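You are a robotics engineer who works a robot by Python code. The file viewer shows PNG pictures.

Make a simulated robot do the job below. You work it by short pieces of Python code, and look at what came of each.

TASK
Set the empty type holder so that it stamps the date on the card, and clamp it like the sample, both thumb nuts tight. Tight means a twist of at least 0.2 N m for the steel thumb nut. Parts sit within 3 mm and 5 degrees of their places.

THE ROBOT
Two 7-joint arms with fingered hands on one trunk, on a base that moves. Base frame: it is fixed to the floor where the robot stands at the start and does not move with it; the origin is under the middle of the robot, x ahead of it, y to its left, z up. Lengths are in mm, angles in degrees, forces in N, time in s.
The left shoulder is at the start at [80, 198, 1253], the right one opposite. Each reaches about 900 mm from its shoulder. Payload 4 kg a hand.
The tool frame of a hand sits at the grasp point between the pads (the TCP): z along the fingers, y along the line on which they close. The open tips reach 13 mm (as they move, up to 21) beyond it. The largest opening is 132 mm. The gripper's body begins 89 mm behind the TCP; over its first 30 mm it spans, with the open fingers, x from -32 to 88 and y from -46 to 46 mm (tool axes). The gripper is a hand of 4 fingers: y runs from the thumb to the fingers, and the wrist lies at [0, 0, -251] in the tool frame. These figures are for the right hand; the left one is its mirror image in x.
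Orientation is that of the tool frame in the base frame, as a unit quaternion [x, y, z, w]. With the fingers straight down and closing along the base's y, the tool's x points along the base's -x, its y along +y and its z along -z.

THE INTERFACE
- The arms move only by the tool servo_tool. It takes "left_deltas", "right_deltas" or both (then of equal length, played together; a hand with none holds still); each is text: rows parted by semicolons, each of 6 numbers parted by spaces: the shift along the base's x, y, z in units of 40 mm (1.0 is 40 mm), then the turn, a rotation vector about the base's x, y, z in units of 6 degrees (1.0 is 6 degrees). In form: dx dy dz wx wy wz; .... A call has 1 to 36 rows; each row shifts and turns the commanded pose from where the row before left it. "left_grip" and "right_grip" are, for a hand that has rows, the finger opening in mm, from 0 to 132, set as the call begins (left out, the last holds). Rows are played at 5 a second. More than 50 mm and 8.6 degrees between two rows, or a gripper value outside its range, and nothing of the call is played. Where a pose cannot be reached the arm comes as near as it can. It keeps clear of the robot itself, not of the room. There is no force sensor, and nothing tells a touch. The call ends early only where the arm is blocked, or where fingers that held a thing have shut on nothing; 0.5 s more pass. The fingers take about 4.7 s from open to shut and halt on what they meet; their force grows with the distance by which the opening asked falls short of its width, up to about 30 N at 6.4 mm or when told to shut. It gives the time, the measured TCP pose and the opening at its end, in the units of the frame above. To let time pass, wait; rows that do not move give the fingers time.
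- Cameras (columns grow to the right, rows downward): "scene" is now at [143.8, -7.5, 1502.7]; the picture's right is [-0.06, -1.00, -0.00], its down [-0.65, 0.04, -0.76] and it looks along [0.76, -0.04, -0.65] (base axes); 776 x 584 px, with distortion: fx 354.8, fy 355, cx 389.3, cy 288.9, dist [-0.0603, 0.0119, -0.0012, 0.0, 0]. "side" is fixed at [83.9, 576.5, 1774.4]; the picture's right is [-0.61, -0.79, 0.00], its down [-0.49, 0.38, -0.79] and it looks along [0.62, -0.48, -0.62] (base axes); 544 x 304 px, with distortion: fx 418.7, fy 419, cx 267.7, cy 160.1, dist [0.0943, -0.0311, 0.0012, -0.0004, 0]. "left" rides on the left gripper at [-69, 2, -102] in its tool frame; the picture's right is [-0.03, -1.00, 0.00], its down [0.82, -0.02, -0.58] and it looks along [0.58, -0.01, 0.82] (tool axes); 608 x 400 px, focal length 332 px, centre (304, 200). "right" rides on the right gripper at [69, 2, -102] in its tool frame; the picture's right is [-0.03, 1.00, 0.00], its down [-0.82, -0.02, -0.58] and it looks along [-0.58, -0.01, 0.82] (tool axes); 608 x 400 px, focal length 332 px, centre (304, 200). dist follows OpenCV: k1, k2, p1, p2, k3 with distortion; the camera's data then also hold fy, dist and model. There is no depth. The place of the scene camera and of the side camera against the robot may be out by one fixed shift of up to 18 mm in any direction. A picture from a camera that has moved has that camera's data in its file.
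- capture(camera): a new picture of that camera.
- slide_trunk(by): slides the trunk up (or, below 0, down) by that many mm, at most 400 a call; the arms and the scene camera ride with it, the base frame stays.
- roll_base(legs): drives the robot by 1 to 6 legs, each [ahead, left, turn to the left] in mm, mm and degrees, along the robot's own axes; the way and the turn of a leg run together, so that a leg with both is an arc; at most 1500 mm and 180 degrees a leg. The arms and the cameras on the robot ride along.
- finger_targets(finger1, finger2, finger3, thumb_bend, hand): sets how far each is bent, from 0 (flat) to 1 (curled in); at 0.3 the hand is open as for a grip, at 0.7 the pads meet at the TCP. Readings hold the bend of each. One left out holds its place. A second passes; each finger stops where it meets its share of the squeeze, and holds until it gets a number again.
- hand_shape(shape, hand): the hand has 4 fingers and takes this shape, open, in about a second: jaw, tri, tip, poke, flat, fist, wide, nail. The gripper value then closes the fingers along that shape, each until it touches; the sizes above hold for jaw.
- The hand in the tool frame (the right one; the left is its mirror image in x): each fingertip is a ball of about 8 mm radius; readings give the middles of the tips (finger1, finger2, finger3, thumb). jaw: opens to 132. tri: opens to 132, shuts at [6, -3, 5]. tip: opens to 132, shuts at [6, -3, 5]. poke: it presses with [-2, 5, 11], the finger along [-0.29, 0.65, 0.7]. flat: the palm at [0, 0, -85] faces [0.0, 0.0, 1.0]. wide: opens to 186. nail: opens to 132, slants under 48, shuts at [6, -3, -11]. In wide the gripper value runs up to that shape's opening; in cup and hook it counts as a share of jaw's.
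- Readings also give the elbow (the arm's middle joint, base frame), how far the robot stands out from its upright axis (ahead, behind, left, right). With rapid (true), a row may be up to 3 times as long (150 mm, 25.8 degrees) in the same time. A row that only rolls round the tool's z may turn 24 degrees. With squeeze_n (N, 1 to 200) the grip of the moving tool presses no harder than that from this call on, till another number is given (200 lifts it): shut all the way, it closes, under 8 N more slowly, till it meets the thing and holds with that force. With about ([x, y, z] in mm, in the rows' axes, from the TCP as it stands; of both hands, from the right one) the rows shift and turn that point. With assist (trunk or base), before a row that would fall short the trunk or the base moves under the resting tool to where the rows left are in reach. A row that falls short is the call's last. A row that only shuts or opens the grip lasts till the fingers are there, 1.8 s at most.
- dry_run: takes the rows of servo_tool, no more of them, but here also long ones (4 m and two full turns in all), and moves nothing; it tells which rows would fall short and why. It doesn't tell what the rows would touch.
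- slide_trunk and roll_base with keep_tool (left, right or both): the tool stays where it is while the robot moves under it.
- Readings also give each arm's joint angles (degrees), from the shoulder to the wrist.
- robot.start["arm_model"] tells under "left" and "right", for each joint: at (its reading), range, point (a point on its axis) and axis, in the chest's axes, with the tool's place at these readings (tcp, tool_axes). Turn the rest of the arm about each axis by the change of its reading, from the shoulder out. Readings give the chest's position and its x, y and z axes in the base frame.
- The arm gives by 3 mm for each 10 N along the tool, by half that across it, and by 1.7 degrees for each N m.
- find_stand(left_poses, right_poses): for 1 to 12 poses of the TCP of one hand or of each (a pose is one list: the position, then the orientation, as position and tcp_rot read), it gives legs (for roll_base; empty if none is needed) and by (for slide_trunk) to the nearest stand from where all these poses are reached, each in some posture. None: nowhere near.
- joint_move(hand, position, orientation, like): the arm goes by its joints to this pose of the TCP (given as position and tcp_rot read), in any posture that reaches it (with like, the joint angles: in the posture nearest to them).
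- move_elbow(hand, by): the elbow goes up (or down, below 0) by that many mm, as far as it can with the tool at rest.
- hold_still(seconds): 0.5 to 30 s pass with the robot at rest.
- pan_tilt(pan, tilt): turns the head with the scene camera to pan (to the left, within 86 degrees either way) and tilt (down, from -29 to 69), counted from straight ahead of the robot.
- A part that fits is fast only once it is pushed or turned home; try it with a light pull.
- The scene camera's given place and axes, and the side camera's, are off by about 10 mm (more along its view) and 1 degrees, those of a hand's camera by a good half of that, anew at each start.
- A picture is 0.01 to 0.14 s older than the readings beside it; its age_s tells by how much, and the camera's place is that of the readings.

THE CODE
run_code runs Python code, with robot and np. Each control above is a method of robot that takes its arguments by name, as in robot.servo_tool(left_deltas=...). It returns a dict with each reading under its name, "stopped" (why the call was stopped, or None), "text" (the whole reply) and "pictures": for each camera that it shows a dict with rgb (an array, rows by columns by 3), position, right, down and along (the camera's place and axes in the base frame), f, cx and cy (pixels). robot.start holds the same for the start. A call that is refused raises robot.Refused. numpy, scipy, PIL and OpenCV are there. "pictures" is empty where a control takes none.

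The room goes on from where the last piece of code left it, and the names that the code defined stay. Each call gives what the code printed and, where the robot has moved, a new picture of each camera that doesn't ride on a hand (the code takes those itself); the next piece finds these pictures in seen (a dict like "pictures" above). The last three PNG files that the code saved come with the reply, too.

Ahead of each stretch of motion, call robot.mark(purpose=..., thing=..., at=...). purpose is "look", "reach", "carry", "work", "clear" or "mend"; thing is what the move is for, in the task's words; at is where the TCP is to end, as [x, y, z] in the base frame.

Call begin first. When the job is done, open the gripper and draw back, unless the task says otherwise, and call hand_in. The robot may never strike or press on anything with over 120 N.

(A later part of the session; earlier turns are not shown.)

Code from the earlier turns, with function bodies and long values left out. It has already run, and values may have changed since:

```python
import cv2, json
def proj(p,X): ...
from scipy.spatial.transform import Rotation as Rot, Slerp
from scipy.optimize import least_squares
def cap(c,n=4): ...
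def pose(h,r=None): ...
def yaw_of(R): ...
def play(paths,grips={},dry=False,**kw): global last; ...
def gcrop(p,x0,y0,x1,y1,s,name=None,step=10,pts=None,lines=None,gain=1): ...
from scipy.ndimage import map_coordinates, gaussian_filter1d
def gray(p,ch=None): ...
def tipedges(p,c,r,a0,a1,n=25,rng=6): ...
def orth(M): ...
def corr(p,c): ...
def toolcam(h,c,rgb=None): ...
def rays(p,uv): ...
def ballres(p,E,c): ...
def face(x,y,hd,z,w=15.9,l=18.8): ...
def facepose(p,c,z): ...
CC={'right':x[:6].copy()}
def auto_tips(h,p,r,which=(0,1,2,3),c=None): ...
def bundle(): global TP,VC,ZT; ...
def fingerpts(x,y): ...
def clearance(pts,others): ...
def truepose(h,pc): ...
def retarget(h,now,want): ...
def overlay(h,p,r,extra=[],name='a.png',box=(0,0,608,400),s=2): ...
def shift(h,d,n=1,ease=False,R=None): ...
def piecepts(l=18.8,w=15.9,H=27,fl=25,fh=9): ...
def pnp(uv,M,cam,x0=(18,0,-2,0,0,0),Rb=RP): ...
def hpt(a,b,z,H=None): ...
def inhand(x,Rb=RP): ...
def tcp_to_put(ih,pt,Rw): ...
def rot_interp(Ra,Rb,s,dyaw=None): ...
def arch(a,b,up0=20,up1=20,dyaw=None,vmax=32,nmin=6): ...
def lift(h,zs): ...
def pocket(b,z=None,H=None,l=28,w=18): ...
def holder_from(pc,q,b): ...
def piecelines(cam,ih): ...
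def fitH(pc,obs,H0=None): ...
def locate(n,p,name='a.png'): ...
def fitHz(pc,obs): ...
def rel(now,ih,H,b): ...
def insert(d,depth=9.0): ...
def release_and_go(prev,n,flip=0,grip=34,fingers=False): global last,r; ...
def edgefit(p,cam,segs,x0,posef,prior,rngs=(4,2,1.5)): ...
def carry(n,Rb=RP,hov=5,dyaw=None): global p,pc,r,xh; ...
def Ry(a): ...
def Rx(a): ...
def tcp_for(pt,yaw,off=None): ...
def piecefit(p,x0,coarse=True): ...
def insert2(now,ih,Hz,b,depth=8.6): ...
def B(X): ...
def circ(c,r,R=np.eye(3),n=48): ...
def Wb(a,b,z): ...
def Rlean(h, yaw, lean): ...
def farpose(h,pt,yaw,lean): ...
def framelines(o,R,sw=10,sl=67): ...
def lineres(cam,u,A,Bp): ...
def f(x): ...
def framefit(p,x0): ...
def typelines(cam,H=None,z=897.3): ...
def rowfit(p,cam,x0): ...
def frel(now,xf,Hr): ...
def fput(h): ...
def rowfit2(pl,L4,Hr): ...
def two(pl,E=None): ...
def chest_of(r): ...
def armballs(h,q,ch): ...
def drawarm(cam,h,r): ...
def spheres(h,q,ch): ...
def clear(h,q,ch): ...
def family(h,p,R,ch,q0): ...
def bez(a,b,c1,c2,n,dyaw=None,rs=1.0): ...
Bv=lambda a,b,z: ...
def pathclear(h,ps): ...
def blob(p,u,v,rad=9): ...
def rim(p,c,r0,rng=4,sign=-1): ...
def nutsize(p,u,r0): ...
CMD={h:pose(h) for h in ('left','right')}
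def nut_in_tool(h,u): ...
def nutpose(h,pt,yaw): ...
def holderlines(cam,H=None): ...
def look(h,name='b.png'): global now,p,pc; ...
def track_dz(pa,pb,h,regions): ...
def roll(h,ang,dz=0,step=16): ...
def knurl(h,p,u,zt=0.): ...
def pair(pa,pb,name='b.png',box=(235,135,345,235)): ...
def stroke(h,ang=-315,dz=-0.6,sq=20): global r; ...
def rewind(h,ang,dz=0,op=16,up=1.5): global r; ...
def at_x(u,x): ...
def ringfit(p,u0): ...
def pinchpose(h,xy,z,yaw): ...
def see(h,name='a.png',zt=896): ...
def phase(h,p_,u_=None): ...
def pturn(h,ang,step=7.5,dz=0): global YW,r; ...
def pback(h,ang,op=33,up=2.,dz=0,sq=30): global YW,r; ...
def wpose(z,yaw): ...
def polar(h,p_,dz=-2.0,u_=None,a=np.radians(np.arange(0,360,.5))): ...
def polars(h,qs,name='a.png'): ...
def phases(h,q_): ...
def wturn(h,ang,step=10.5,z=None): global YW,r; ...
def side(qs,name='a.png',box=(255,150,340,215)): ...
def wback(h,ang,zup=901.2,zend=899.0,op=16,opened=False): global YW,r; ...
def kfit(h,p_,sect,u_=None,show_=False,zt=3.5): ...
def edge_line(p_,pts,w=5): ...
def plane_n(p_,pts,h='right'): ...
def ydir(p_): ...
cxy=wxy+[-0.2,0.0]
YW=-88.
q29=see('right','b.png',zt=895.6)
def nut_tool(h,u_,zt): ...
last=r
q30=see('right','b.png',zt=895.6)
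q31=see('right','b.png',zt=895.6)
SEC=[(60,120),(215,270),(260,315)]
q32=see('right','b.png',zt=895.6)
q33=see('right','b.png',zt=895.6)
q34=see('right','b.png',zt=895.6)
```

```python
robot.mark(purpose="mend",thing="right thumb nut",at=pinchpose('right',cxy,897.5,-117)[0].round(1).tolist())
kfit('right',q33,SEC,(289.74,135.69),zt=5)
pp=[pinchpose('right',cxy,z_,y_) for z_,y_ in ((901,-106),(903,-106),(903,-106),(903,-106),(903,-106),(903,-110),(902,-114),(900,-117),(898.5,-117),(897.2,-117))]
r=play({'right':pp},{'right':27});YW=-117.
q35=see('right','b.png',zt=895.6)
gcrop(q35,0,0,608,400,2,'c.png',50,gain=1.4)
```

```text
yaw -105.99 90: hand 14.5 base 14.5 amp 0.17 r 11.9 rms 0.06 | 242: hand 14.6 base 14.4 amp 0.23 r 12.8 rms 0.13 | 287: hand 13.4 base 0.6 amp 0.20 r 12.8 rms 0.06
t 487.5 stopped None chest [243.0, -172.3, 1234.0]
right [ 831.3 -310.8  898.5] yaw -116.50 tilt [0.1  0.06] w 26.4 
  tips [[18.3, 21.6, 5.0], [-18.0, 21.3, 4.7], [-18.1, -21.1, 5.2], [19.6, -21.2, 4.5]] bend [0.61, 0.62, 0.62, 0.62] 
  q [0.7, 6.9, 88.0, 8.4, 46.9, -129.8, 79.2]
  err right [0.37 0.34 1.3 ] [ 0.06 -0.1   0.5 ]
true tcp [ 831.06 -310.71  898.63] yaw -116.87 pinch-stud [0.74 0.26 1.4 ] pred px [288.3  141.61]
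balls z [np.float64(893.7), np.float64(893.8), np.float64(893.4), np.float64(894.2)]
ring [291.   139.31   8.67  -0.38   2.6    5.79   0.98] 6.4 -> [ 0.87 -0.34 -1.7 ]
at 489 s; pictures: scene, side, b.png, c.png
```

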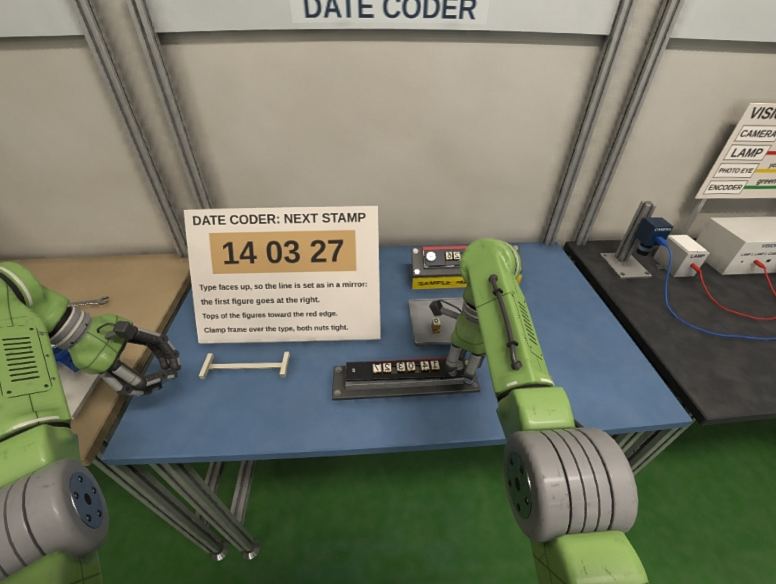

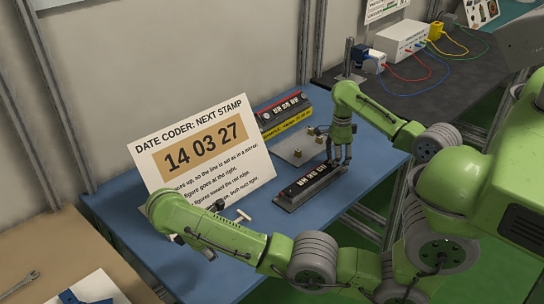

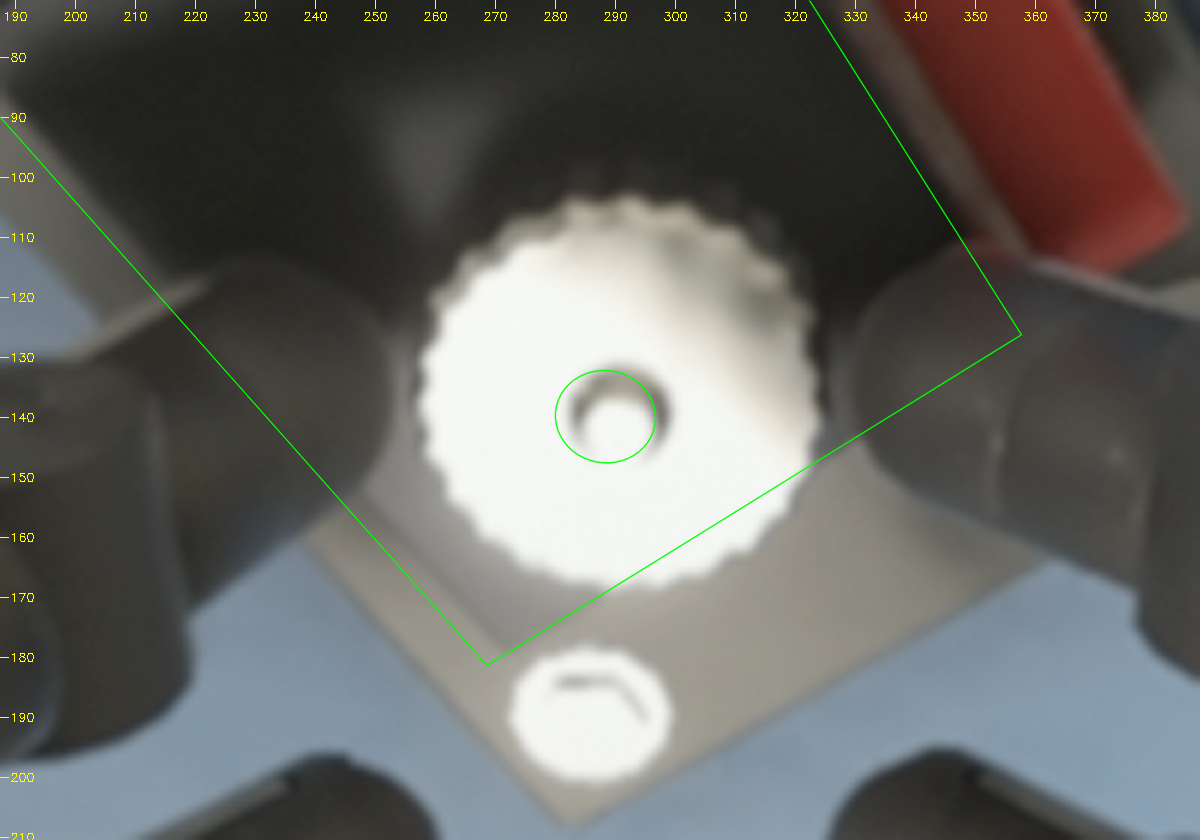

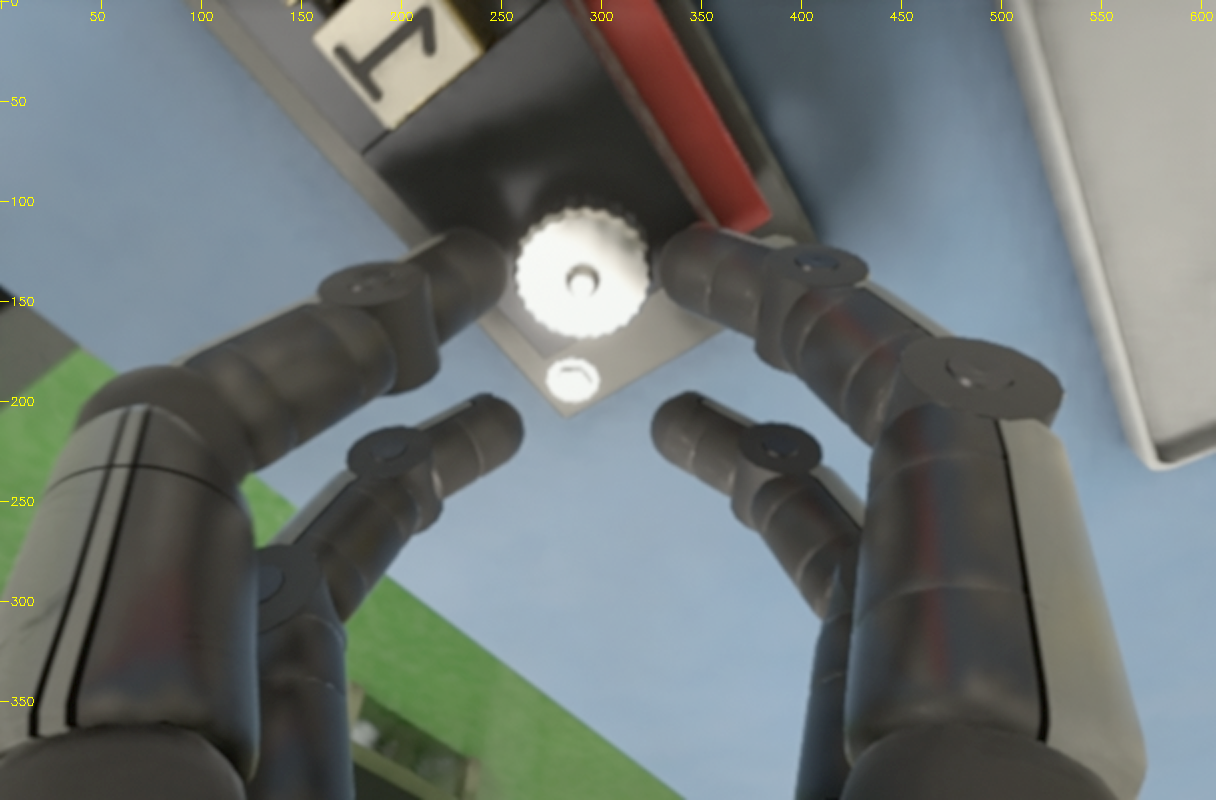

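```python
robot.mark(purpose="work",thing="right thumb nut",at=pinchpose('right',cxy,897.5,-140)[0].round(1).tolist())
r=play({'right':[pinchpose('right',cxy,896.6,YW)]*8},{'right':0})
q36=see('right','b.png',zt=895.6)
tp_=last['right_fingertips']
if 16.5<tp_[0][1]<20 and -20<tp_[3][1]<-16.5:
    pturn('right',-10,2.5)
    q37=see('right','b.png',zt=895.6)
    side([q35,q36,q37],box=(235,85,350,180))
    for q_ in (q35,q36,q37): kfit('right',q_,SEC,zt=3)
```

```text
t 492.2 stopped None chest [243.7, -172.0, 1233.3]
right [ 830.8 -309.2  897.6] yaw -116.91 tilt [-0.02  0.26] w 15.5 
  tips [[17.7, 17.0, 4.2], [-18.2, 5.0, 3.9], [-17.6, -3.7, 4.4], [18.7, -17.1, 4.4]] bend [0.65, 0.72, 0.72, 0.63] 
  q [0.7, 6.6, 88.0, 8.6, 46.9, -129.3, 79.3]
  err right [-0.13  1.94  1.  ] [0.26 0.02 0.09]
true tcp [ 831.17 -309.5   898.26] yaw -116.90 pinch-stud [0.87 1.46 1.05] pred px [289.62 144.92]
balls z [np.float64(894.1), np.float64(894.3), np.float64(893.8), np.float64(894.0)]
ring [290.87 143.54   8.64  -0.38   2.62   5.85   0.95] 7.5 -> [ 0.23 -0.42 -1.7 ]
t 495.0 stopped None chest [243.8, -172.4, 1232.5]
right [ 829.4 -307.2  898.1] yaw -126.66 tilt [0.05 0.15] w 15.8 
  tips [[17.8, 17.9, 3.3], [-18.2, 5.0, 3.9], [-17.6, -3.7, 4.4], [17.8, -16.3, 3.2]] bend [0.65, 0.72, 0.72, 0.63] 
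  q [0.5, 5.8, 90.1, 6.6, 46.0, -128.1, 88.5]
  err right [1.13 2.28 1.5 ] [ 0.15 -0.05  0.34]
true tcp [ 827.88 -308.07  897.68] yaw -126.59 pinch-stud [0.16 1.29 0.41] pred px [291.63 144.19]
balls z [np.float64(894.4), np.float64(893.7), np.float64(893.3), np.float64(894.5)]
ring [291.73 144.54   8.56  -0.02   2.56   5.74   0.76] 20.3 -> [-0.59 -0.74 -1.7 ]
yaw -116.87 90: hand 5.0 base 13.1 amp 0.13 r 11.9 rms 0.06 | 242: hand 3.9 base 14.2 amp 0.26 r 11.9 rms 0.18 | 287: hand 3.6 base 14.5 amp 0.21 r 12.9 rms 0.07
yaw -116.90 90: hand 3.6 base 14.5 amp 0.21 r 12.1 rms 0.07 | 242: hand 4.0 base 14.1 amp 0.22 r 12.1 rms 0.21 | 287: hand 3.4 base 14.7 amp 0.21 r 13.1 rms 0.09
yaw -126.59 90: hand 12.1 base 11.3 amp 0.20 r 12.2 rms 0.08 | 242: hand 10.7 base 12.7 amp 0.18 r 12.6 rms 0.18 | 287: hand 11.9 base 11.5 amp 0.18 r 12.7 rms 0.24
at 496 s; pictures: scene, side, b.png, a.png
```

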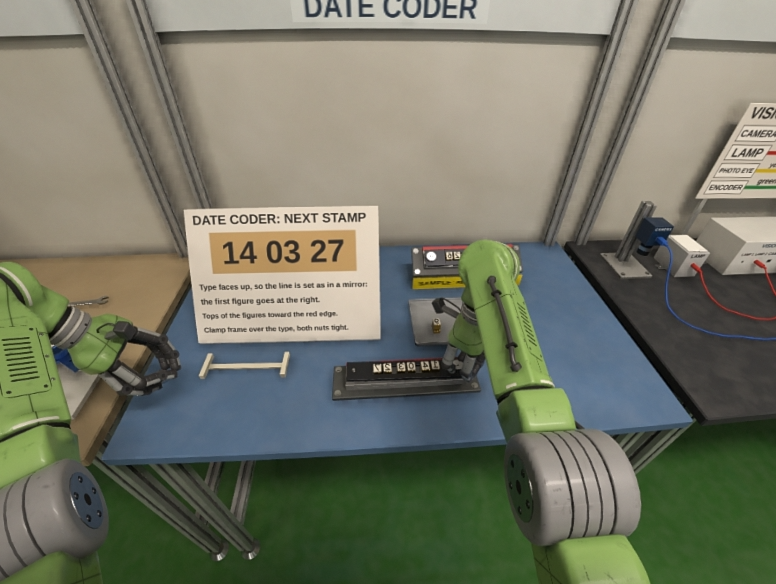

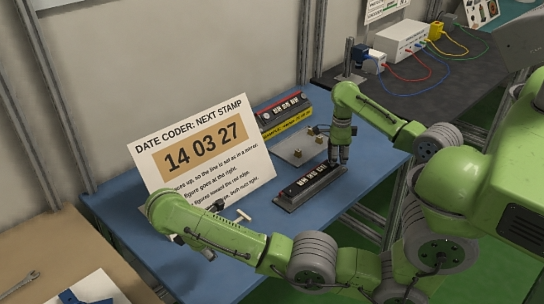

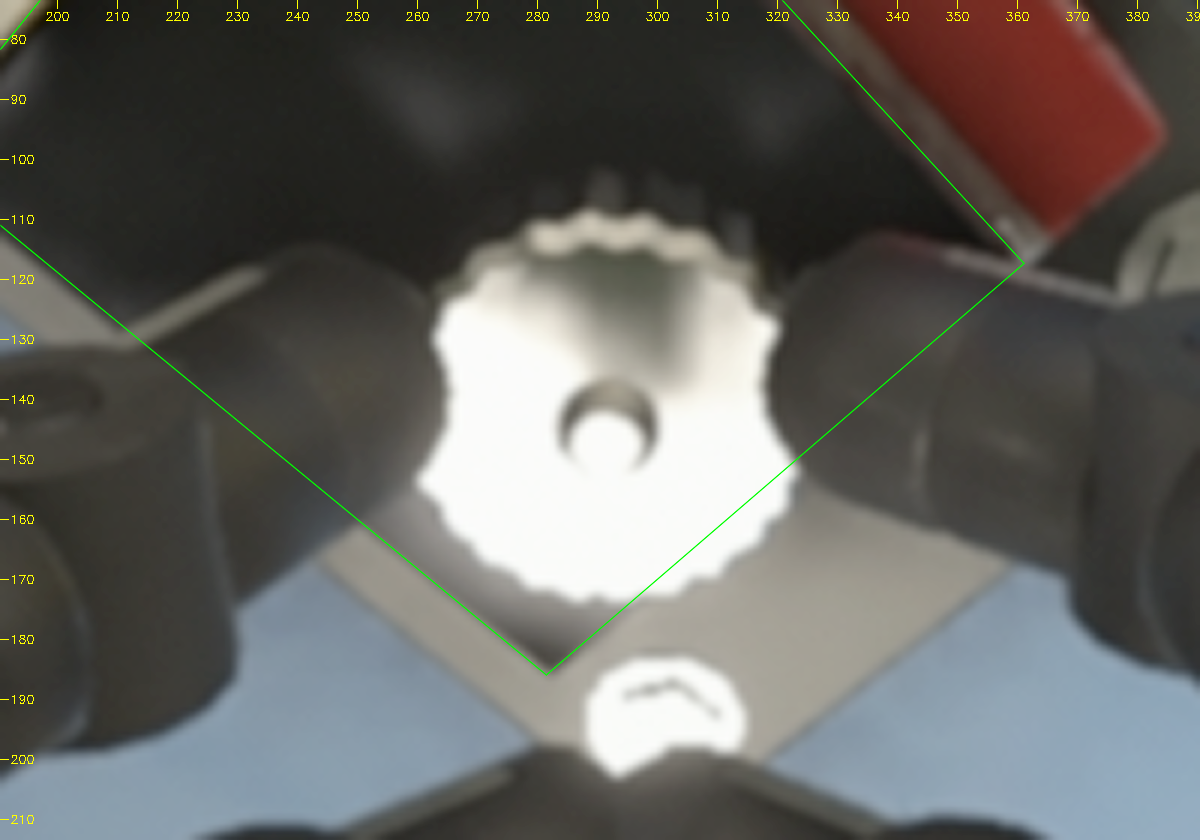

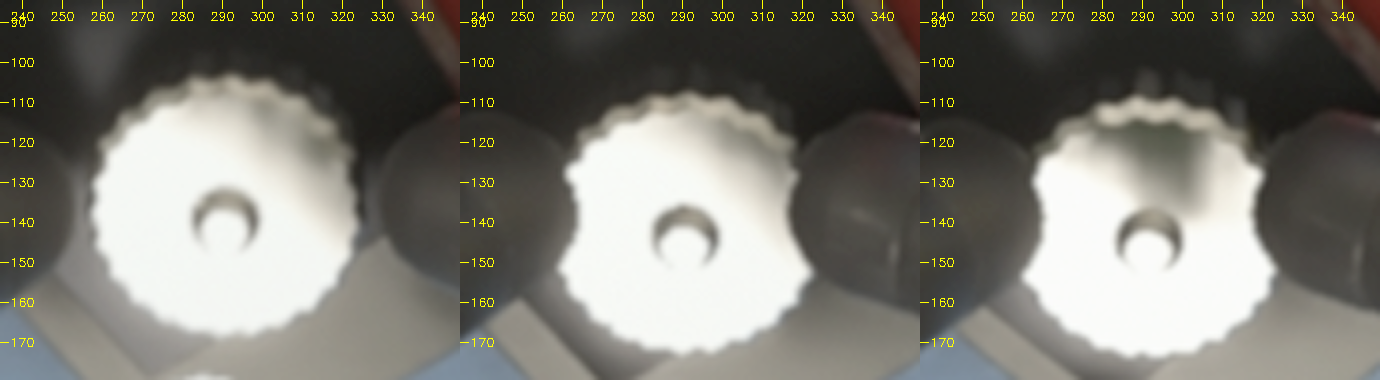

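```python
pturn('right',-14,7,dz=-0.3)
q38=see('right','b.png',zt=895.6)
side([q37,q38],box=(235,85,350,190))
kfit('right',q38,SEC,zt=3)
gcrop(q38,0,0,608,400,2,'c.png',50,gain=1.4)
```

```text
t 499.1 stopped None chest [244.3, -172.3, 1232.4]
right [ 827.6 -304.   897.7] yaw -140.59 tilt [ 0.25 -0.03] w 15.7 
  tips [[17.8, 17.9, 3.3], [-18.2, 5.0, 3.9], [-17.6, -3.7, 4.4], [17.8, -16.3, 3.2]] bend [0.65, 0.72, 0.72, 0.63] 
  q [0.0, 5.2, 92.7, 3.7, 44.6, -126.2, 101.6]
  err right [2.49 2.43 1.4 ] [-0.03 -0.25  0.41]
true tcp [ 825.83 -303.67  897.51] yaw -140.49 pinch-stud [1.27 2.69 0.28] pred px [293.53 148.34]
balls z [np.float64(894.4), np.float64(893.6), np.float64(893.0), np.float64(894.3)]
ring [290.84 145.13   8.87   0.55   2.9    5.61   0.98] 22.2 -> [-0.27  1.05 -1.7 ]
yaw -140.49 90: hand 7.9 base 1.6 amp 0.21 r 12.3 rms 0.06 | 242: hand 12.6 base 11.9 amp 0.19 r 12.4 rms 0.22 | 287: hand 11.1 base 13.4 amp 0.30 r 12.7 rms 0.23
at 500 s; pictures: scene, side, b.png, a.png, c.png
```

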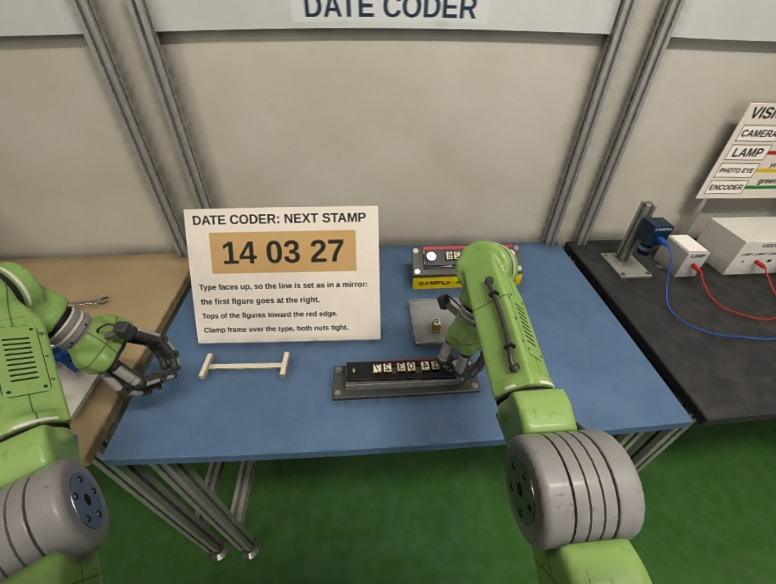

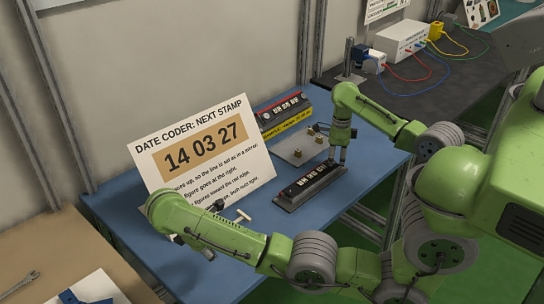

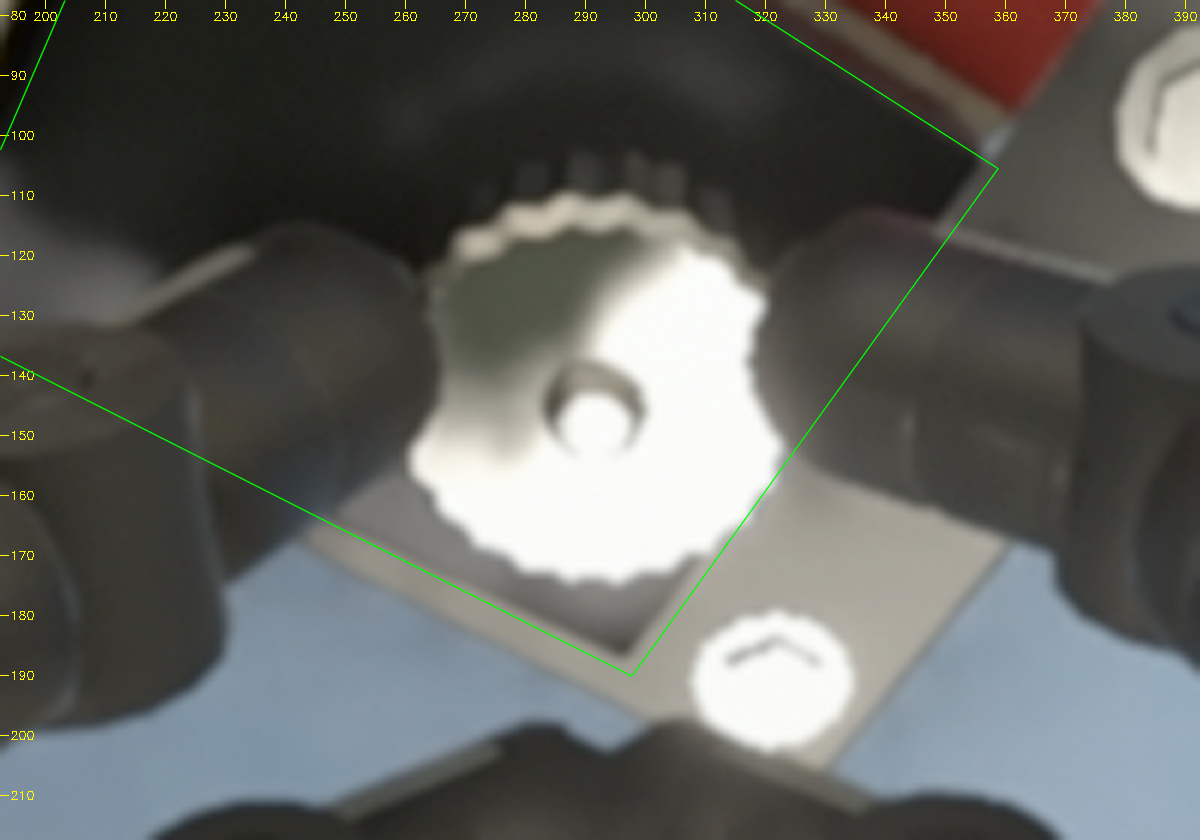

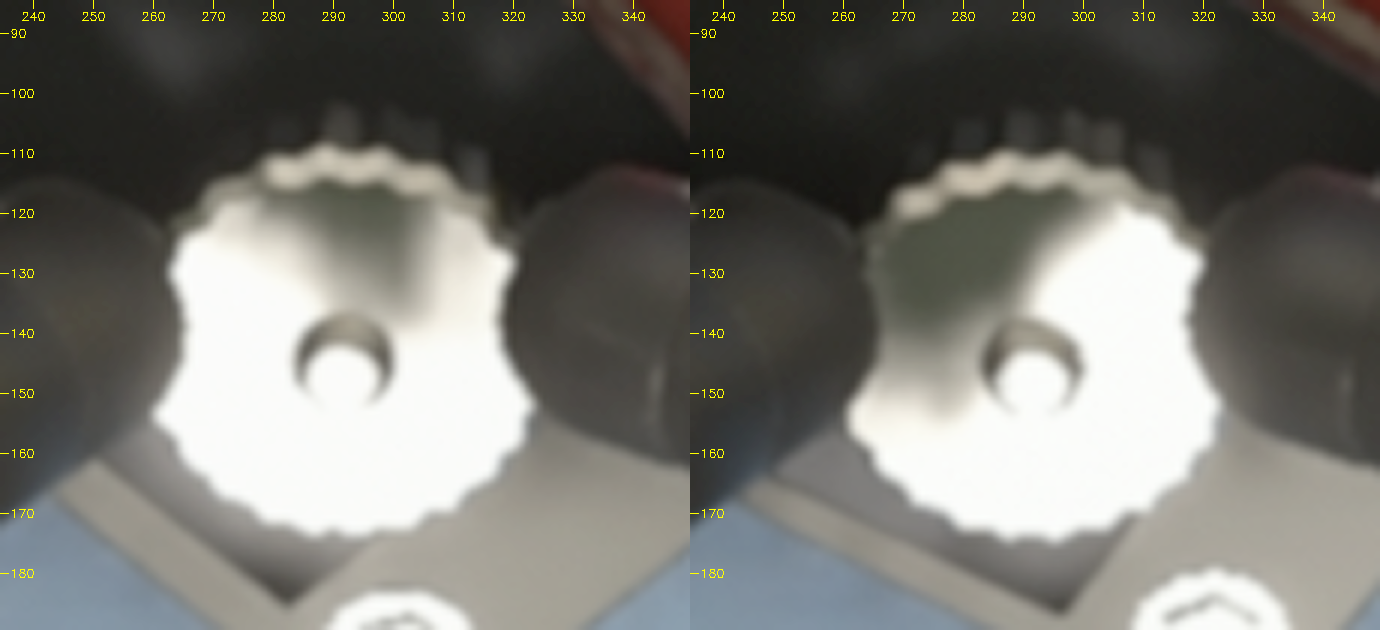

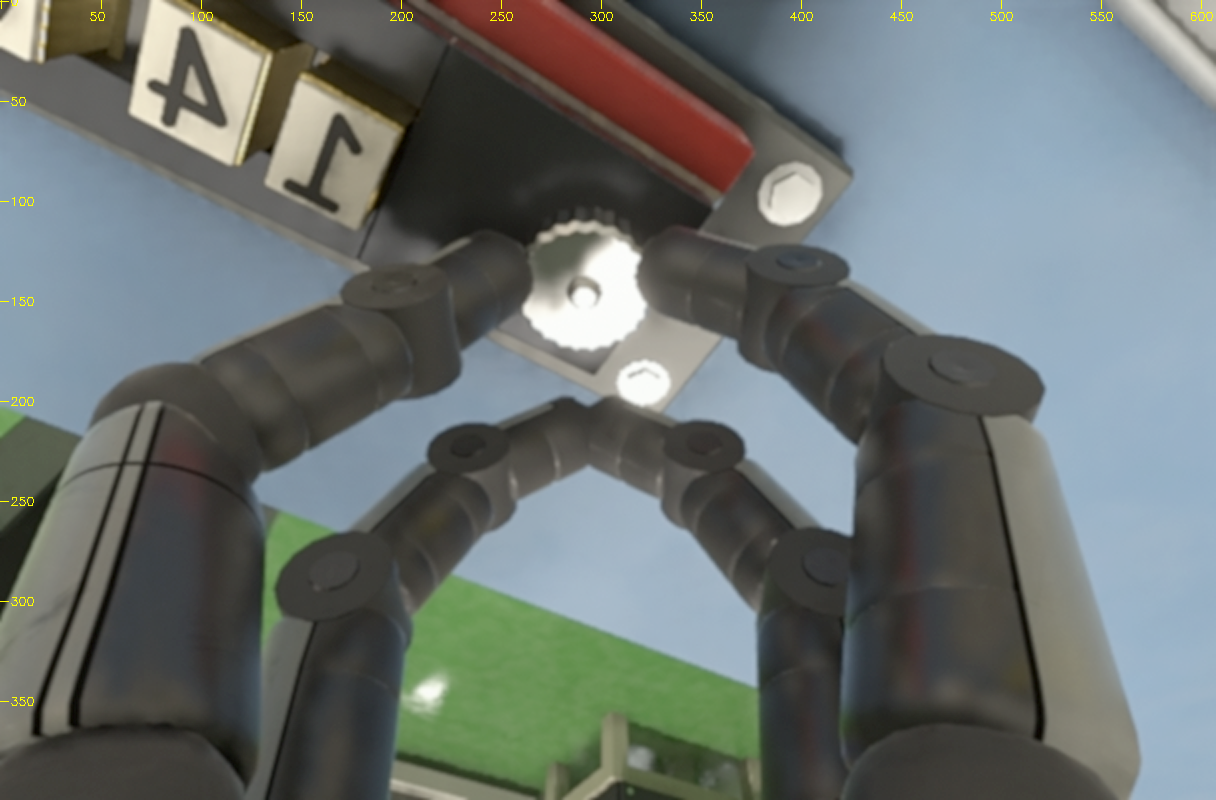

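```python
q38b=cap('right',6)
robot.mark(purpose="clear",thing="right thumb nut",at=[790,-480,985])
r=play({'right':[CMD['right']]},{'right':29})
robot.capture(camera='right');robot.capture(camera='right')
q39=cap('right',6)
def relpose(pa,pb,h,regions,w=11):
    ca=corr(pa,CC[h]);ga=cv2.cvtColor(pa['rgb'],cv2.COLOR_RGB2GRAY).astype(np.float32);gb=cv2.cvtColor(pb['rgb'],cv2.COLOR_RGB2GRAY).astype(np.float32)
    ga=cv2.GaussianBlur(ga,(0,0),1.);gb=cv2.GaussianBlur(gb,(0,0),1.)
    ta=truepose(h,ca);n0=ta[0];Y,X=np.mgrid[-w:w+1,-w:w+1];PP=[];TT=[]
    for (u,v,z) in regions:
        uv=np.stack([(X+u).ravel(),(Y+v).ravel()],1).astype(float);d=rays(ca,uv);PP.append(ca['position']+d*((z-ca['position'][2])/d[:,2])[:,None]);TT.append(uv)
    x=np.zeros(6)
    for sg in (5,2,0):
        a_=cv2.GaussianBlur(ga,(0,0),sg) if sg else ga;b_=cv2.GaussianBlur(gb,(0,0),sg) if sg else gb
        def f_(x):
            o=[]
            for P_,uv in zip(PP,TT):
                Xi=(P_-n0-x[:3])@Rot.from_rotvec(np.radians(x[3:])).as_matrix()+n0
                A=map_coordinates(a_,uv.T[::-1],order=1,mode='nearest',output=float);Bq=map_coordinates(b_,proj(ca,Xi).T[::-1],order=1,mode='nearest',output=float)
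                o.append((A-A.mean())/A.std()-(Bq-Bq.mean())/Bq.std())
            return np.r_[np.concatenate(o),x[3:]*(1 if sg else .05)]
        s_=least_squares(f_,x+1e-3,loss='soft_l1',f_scale=.2,diff_step=None);x=s_.x
    print('moved',x.round(3),'per region',np.sqrt((s_.fun[:-3].reshape(len(regions),-1)**2).mean(1)).round(2));return x
REG=[(20,18,898),(78,58,898),(110,70,898),(98,35,898),(165,65,898),(160,95,898),(180,108,898),(375,78,884),(422,88,859),(394,96,862),(320,190,862),(14,210,849),(150,268,849),(245,297,849),(360,336,849),(578,14,856)]
relpose(q38b,q39,'right',REG);relpose(q38,q38b,'right',REG)
kfit('right',q39,[(20,70),(60,120),(110,160),(215,270),(260,315)],zt=3)
side([q38b,q39],box=(235,85,350,190))
```

```text
t 506.1 stopped None chest [243.3, -173.2, 1232.7]
right [ 825.2 -306.9  899.1] yaw -140.85 tilt [ 0.29 -0.14] w 36.2 
  tips [[18.0, 23.5, 5.9], [-17.8, 21.6, 4.9], [-18.7, -21.7, 5.0], [17.1, -28.0, 5.2]] bend [0.61, 0.62, 0.62, 0.57] 
  q [0.1, 5.2, 92.9, 3.6, 44.7, -126.4, 102.0]
  err right [ 0.09 -0.47  2.8 ] [-0.14 -0.29  0.15]
moved [-1.99 -1.55  1.32  0.07  0.38  0.04] per region [0.23 0.18 0.17 0.18 0.14 0.16 0.27 1.05 0.43 0.79 0.24 0.55 0.89 0.17 0.06 0.47]
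moved [ 0.08  0.04  0.02  0.    0.   -0.03] per region [0.04 0.04 0.04 0.02 0.02 0.07 0.15 0.06 0.03 0.03 0.06 0.03 0.03 0.02 0.02 0.03]
yaw -140.81 45: hand 10.1 base 14.1 amp 0.24 r 11.2 rms 0.55 | 90: hand 6.1 base 3.1 amp 0.11 r 13.4 rms 0.49 | 135: hand 6.1 base 3.1 amp 0.12 r 11.6 rms 0.45 | 242: hand 7.2 base 2.0 amp 0.14 r 11.7 rms 0.51 | 287: hand 9.4 base 14.8 amp 0.18 r 10.9 rms 0.30
at 509 s; pictures: scene, side, a.png
```

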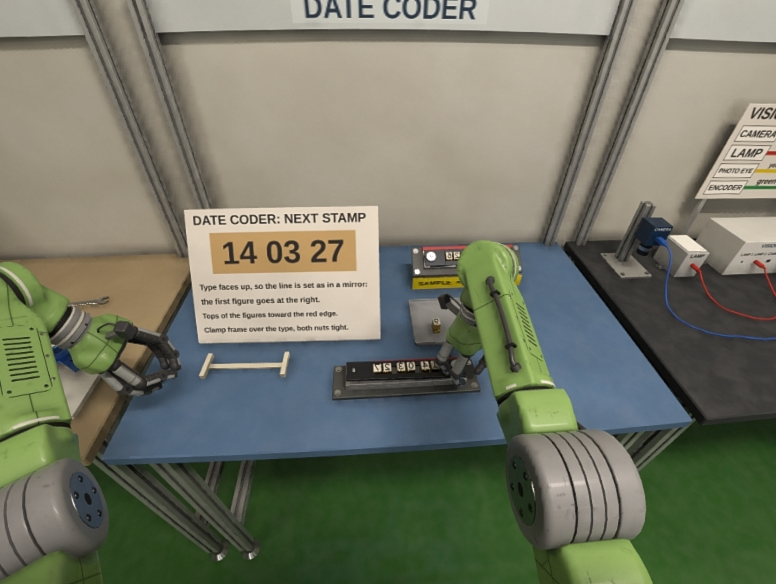

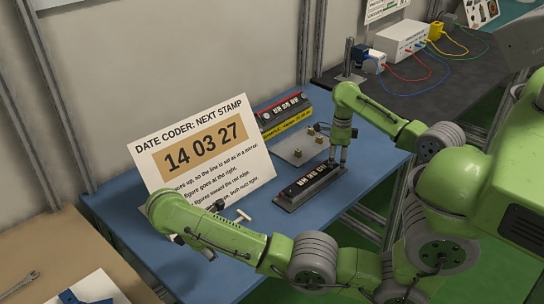

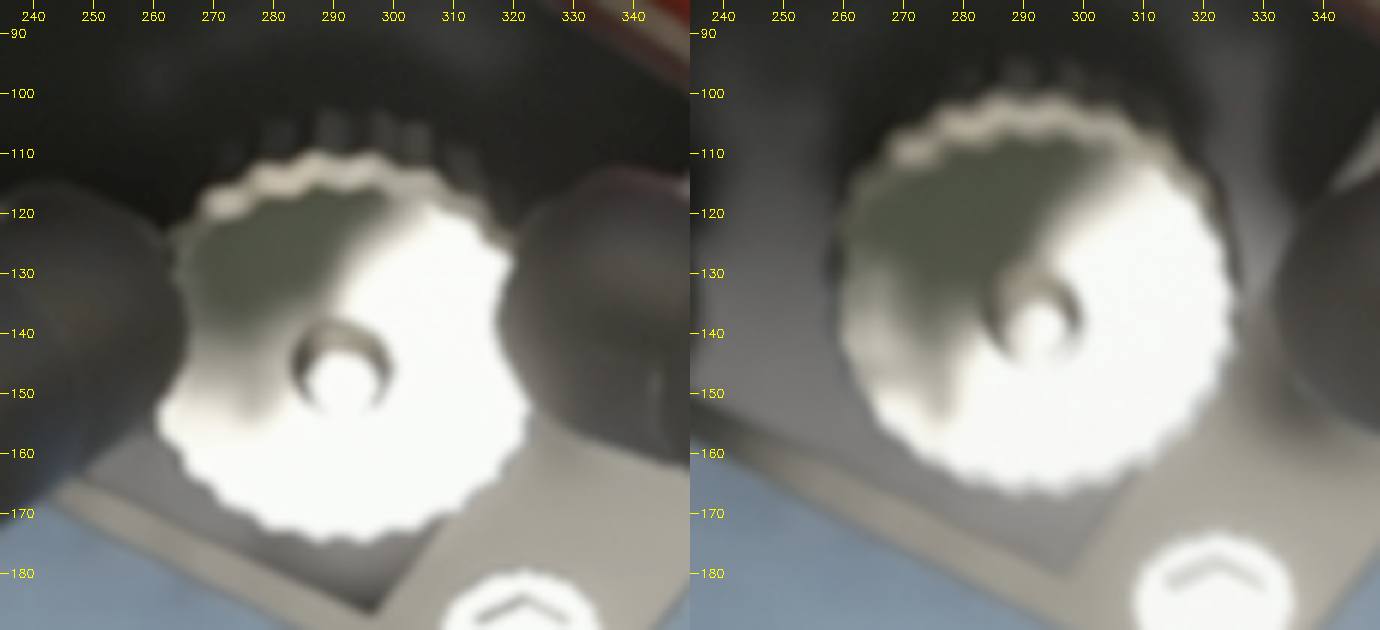

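```python
r=play({'right':lift('right',[2.5,4.5])})
for i in range(4): robot.capture(camera='right')
q40=cap('right',6)
REG2=[x_ for i,x_ in enumerate(REG) if i not in (7,12)]
relpose(q38b,q40,'right',REG2)
relpose(q38b,q40,'right',REG2[:6]+REG2[10:])
kfit('right',q40,[(20,70),(60,120),(110,160),(215,270),(260,315)],zt=6)
kfit('right',q38b,[(45,90),(60,120),(100,150),(215,270),(260,315)],(291.3,145.3),zt=2.5)
side([q38b,q40],box=(235,85,350,190))
```

```text
t 512.0 stopped None chest [243.6, -173.0, 1232.7]
right [ 825.5 -305.4  902.1] yaw -140.85 tilt [ 0.25 -0.03] w 30.7 
  tips [[18.0, 23.5, 5.9], [-17.8, 21.6, 4.9], [-18.7, -21.7, 5.0], [17.3, -24.3, 6.1]] bend [0.61, 0.62, 0.62, 0.6] 
  q [0.0, 5.2, 93.4, 3.2, 45.1, -126.9, 102.3]
  err right [0.39 1.03 1.3 ] [-0.03 -0.25  0.15]
moved [-2.62 -1.46  4.07  0.29  0.1  -0.41] per region [0.15 0.07 0.14 0.12 0.09 0.15 0.3  0.27 0.72 0.27 0.28 0.18 0.08 0.77]
moved [-2.68 -1.4   3.97  0.24  0.12 -0.39] per region [0.13 0.07 0.13 0.11 0.1  0.16 0.3  0.18 0.07 0.74]
yaw -140.85 45: hand 1.8 base 7.4 amp 0.18 r 12.6 rms 0.53 | 90: hand 2.4 base 6.7 amp 0.29 r 13.6 rms 0.32 | 135: hand 0.7 base 8.4 amp 0.24 r 10.6 rms 0.33 | 242: hand 9.1 base 0.0 amp 0.39 r 12.5 rms 0.54 | 287: hand 2.2 base 6.9 amp 0.31 r 11.1 rms 0.41
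yaw -140.56 67: hand 9.5 base 15.0 amp 0.20 r 12.2 rms 0.04 | 90: hand 9.0 base 0.4 amp 0.21 r 12.2 rms 0.04 | 125: hand 8.5 base 1.0 amp 0.20 r 12.1 rms 0.03 | 242: hand 11.8 base 12.6 amp 0.18 r 12.4 rms 0.23 | 287: hand 10.1 base 14.3 amp 0.27 r 12.6 rms 0.25
at 516 s; pictures: scene, side, a.png
```

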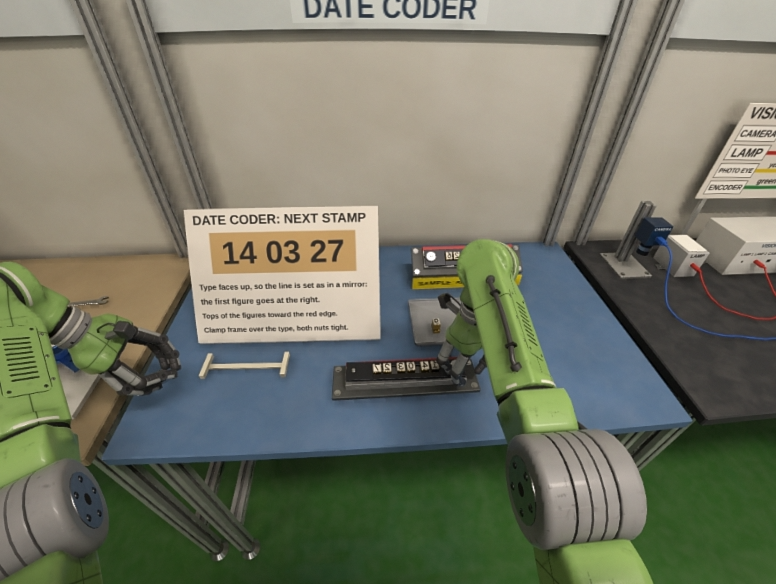

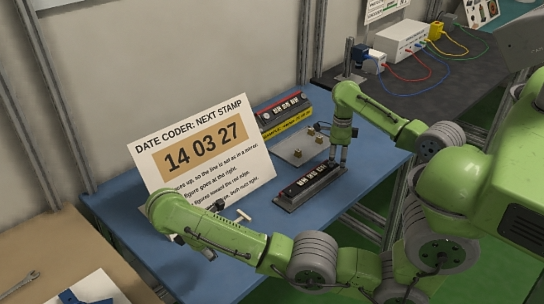

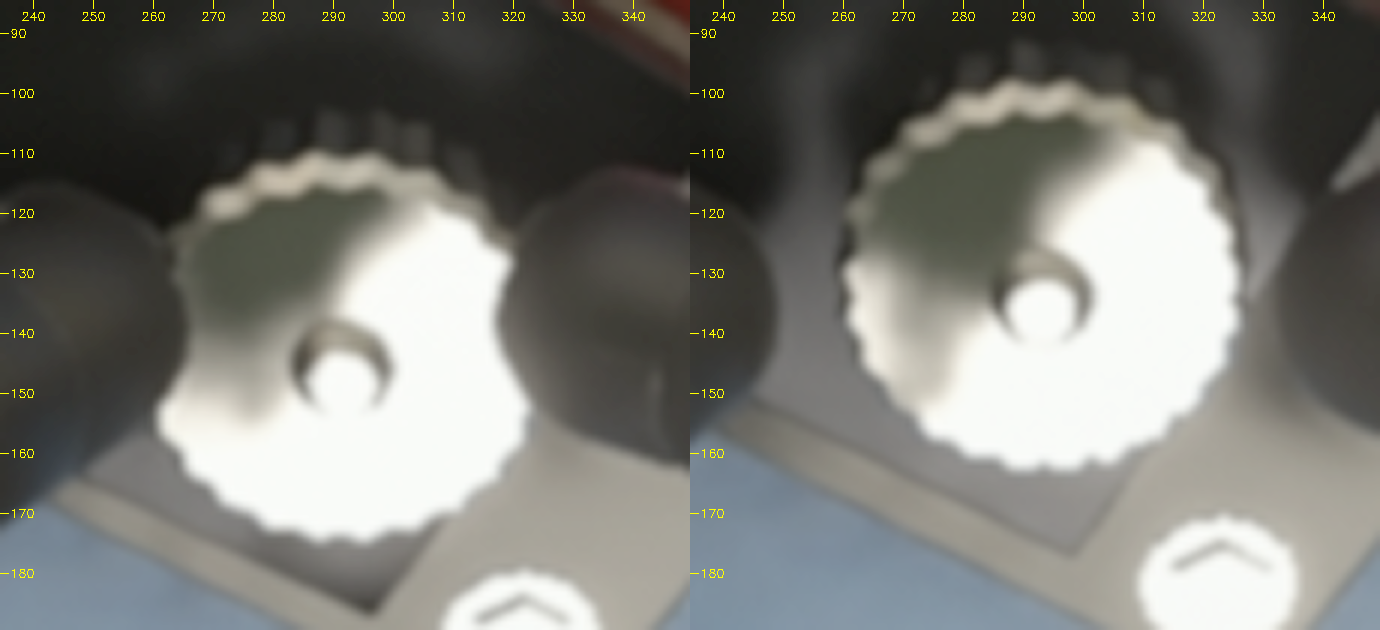

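```python
def kfit2(h,p_,sect,u_,zt=3.):
    t_=toolcam(h,CC[h]);yw=yaw_of(truepose(h,corr(p_,CC[h]))[1]);g=gray(p_);sg=1 if h=='right' else -1
    c3=nut_tool(h,u_,zt)+[0,0,.6]
    for it in range(3):
        res=[]
        for s0,s1 in sect:
            for c0 in np.arange(s0+15,s1-14.9,15):
                a=np.radians(np.arange(c0-15,c0+15,.75));dirs=np.stack([-np.sin(a)*sg,np.cos(a)*sg,0*a],1);rr=np.arange(10.6,13.8,.05)
                P_=np.array([map_coordinates(g,proj(t_,c3+r_*dirs).T[::-1],order=3) for r_ in rr])
                G=np.clip(-np.gradient(gaussian_filter1d(P_,2,axis=0),axis=0),0,None)**4+1e-9;e=(G*rr[:,None]).sum(0)/G.sum(0);x=a-a.mean()
                A=np.stack([np.cos(24*a),np.sin(24*a),1+0*x,x],1);k=np.linalg.lstsq(A,e,rcond=None)[0]
                res.append((np.radians(c0),np.arctan2(k[1],k[0]),np.hypot(k[0],k[1]),k[2],np.std(e-A@k)))
        res=np.array(res);w=np.minimum(res[:,2],.2)/(res[:,4]+.04)
        best=max(((abs((w**2*np.exp(1j*(res[:,1]-2*(dx*np.sin(res[:,0])+dy*np.cos(res[:,0]))))).sum()),dx,dy) for dx in np.arange(-.6,.61,.04) for dy in np.arange(-.6,.61,.04)))
        _,dx,dy=best;z=(w**2*np.exp(1j*(res[:,1]-2*(dx*np.sin(res[:,0])+dy*np.cos(res[:,0]))))).sum()
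        break
    ph=np.degrees(np.angle(z))/24
    print('yaw %.2f hand %.2f base %.2f coh %.2f d %.2f %.2f'%(yw,ph%15,(yw-ph)%15,abs(z)/(w**2).sum(),dx,dy),(np.degrees(res[:,1])/24%15).round(1))
S2_=[(30,150),(225,315)]
for nm,q_,u_,zt in (('q29',q29,(289.5,138.7),3),('q31',q31,(294,142),3),('q32',q32,(293.8,130.1),4),('q33',q33,(289.7,135.7),6.5),('q35',q35,(291,139.3),3.3),('q36',q36,(290.9,143.5),2.7),('q37',q37,(291.7,144.5),2.5),('q38',q38b,(291.3,145.3),2.3),('q40',q40,(293.3,133),6.4)):
    print(nm,end=' ');kfit2('right',q_,S2_,u_,zt)
```

```text
q29 yaw -87.96 hand 14.87 base 2.17 coh 0.99 d 0.00 0.32 [ 1.9  1.5 15.  14.4 13.9 13.6 13.8 14.5 14.6  0.   0.2  0.3]
q31 yaw -87.48 hand 0.50 base 2.03 coh 1.00 d 0.24 -0.20 [ 0.6  0.8  1.5  1.4  1.9  1.4  2.7 14.8 14.5 14.6 14.2 14.1]
q32 yaw -105.08 hand 0.99 base 13.93 coh 0.98 d 0.08 0.08 [3.1 1.9 1.2 1.4 0.9 0.4 0.5 1.1 1.  0.7 0.3 0.4]
q33 yaw -105.99 hand 14.23 base 14.78 coh 0.99 d 0.08 0.24 [ 0.6 14.8 14.6  0.2 14.7 13.9 13.1 13.3 13.9 14.1 14.  14.3]
q35 yaw -116.87 hand 3.37 base 14.76 coh 0.95 d 0.20 0.60 [5.3 6.  6.  5.1 3.5 1.7 1.6 1.9 4.1 5.1 3.7 3.4]
q36 yaw -116.90 hand 3.14 base 14.95 coh 0.97 d 0.12 0.52 [5.8 4.7 4.1 4.3 3.2 2.3 1.2 2.2 4.7 5.4 3.4 3.4]
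q37 yaw -126.59 hand 11.89 base 11.52 coh 0.98 d 0.04 0.48 [13.6 13.2 13.  12.4 11.1 10.3 10.1 11.8 12.  11.9 11.9 12.7]
q38 yaw -140.56 hand 9.94 base 14.50 coh 0.98 d -0.16 0.40 [11.5 10.4  9.8  9.5  8.4  8.2  7.5 10.5 10.4 10.2 10.2 11.2]
q40 yaw -140.85 hand 9.24 base 14.91 coh 0.99 d 0.08 0.52 [11.1 11.2 10.6  9.1  9.1  7.7  7.3  8.2  8.2  8.5  9.5 10. ]
at 516 s; pictures: none, as the robot has not moved
```

```python
robot.mark(purpose="work",thing="right thumb nut",at=pinchpose('right',cxy,897.5,-141)[0].round(1).tolist())
cxy=cxy+[-0.3,-0.5]
pp=[pinchpose('right',cxy,z_,y_) for z_,y_ in ((900.8,-134),(900.8,-127),(900.5,-120),(899.5,-115),(898.2,-115),(897.1,-115))]
r=play({'right':pp},{'right':26});YW=-115.
q41=see('right','b.png',zt=895.6)
assert pose('right')[0][2]<899.8
r=play({'right':[pinchpose('right',cxy,896.6,YW)]*8},{'right':0})
tp_=last['right_fingertips']
assert 15.5<tp_[0][1]<20 and -20<tp_[3][1]<-15.5
pturn('right',-17,5.7,dz=-0.2)
q42=see('right','b.png',zt=895.6)
side([q41,q42],box=(235,85,350,190))
```

```text
t 517.8 stopped None chest [243.2, -173.0, 1232.8]
right [ 830.7 -311.2  898.3] yaw -115.00 tilt [-0.06  0.1 ] w 25.3 
  tips [[17.8, 21.4, 6.3], [-18.2, 20.9, 4.6], [-18.0, -20.7, 5.4], [18.3, -21.0, 4.8]] bend [0.62, 0.62, 0.62, 0.62] 
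  q [0.8, 7.3, 88.3, 7.2, 46.4, -129.0, 77.0]
  err right [-0.49  0.71  1.2 ] [ 0.1   0.06 -0.  ]
true tcp [ 831.47 -311.76  899.88] yaw -114.95 pinch-stud [ 0.62 -0.53  2.58] pred px [287.65 138.15]
balls z [np.float64(893.6), np.float64(895.2), np.float64(894.5), np.float64(895.1)]
ring [289.31 138.12   8.68  -0.36   2.51   5.82   0.89] 6.9 -> [ 0.14 -0.92 -1.7 ]
t 522.6 stopped None chest [243.0, -172.9, 1232.7]
right [ 831.4 -311.2  899. ] yaw -115.00 tilt [ 0.16 -0.04] w 13.5 
  tips [[17.5, 18.1, 4.6], [-18.6, 5.3, 3.7], [-17.9, -3.7, 5.2], [18.3, -16.8, 4.0]] bend [0.65, 0.71, 0.72, 0.63] 
  q [0.8, 6.9, 88.4, 7.5, 46.2, -128.6, 76.8]
  err right [0.21 0.71 2.4 ] [-0.04 -0.16 -0.  ]
t 523.9 stopped None chest [243.7, -172.8, 1232.7]
right [ 828.4 -307.2  897.7] yaw -131.48 tilt [0.22 0.35] w 13.4 
  tips [[17.5, 18.1, 4.6], [-18.6, 5.3, 3.7], [-17.9, -3.7, 5.2], [17.3, -17.3, 3.9]] bend [0.65, 0.71, 0.72, 0.63] 
  q [0.5, 5.8, 91.8, 4.1, 45.1, -126.6, 92.3]
  err right [1.64 1.78 1.3 ] [ 0.35 -0.22  0.52]
true tcp [ 827.01 -308.3   898.37] yaw -131.35 pinch-stud [0.45 0.12 1.21] pred px [289.07 141.38]
balls z [np.float64(893.9), np.float64(894.5), np.float64(893.0), np.float64(894.6)]
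ring [289.86 137.78   9.49   0.86   4.5    4.47   1.11] 28.1 -> [ 0.6   0.29 -1.7 ]
at 525 s; pictures: scene, side, b.png, a.png
```

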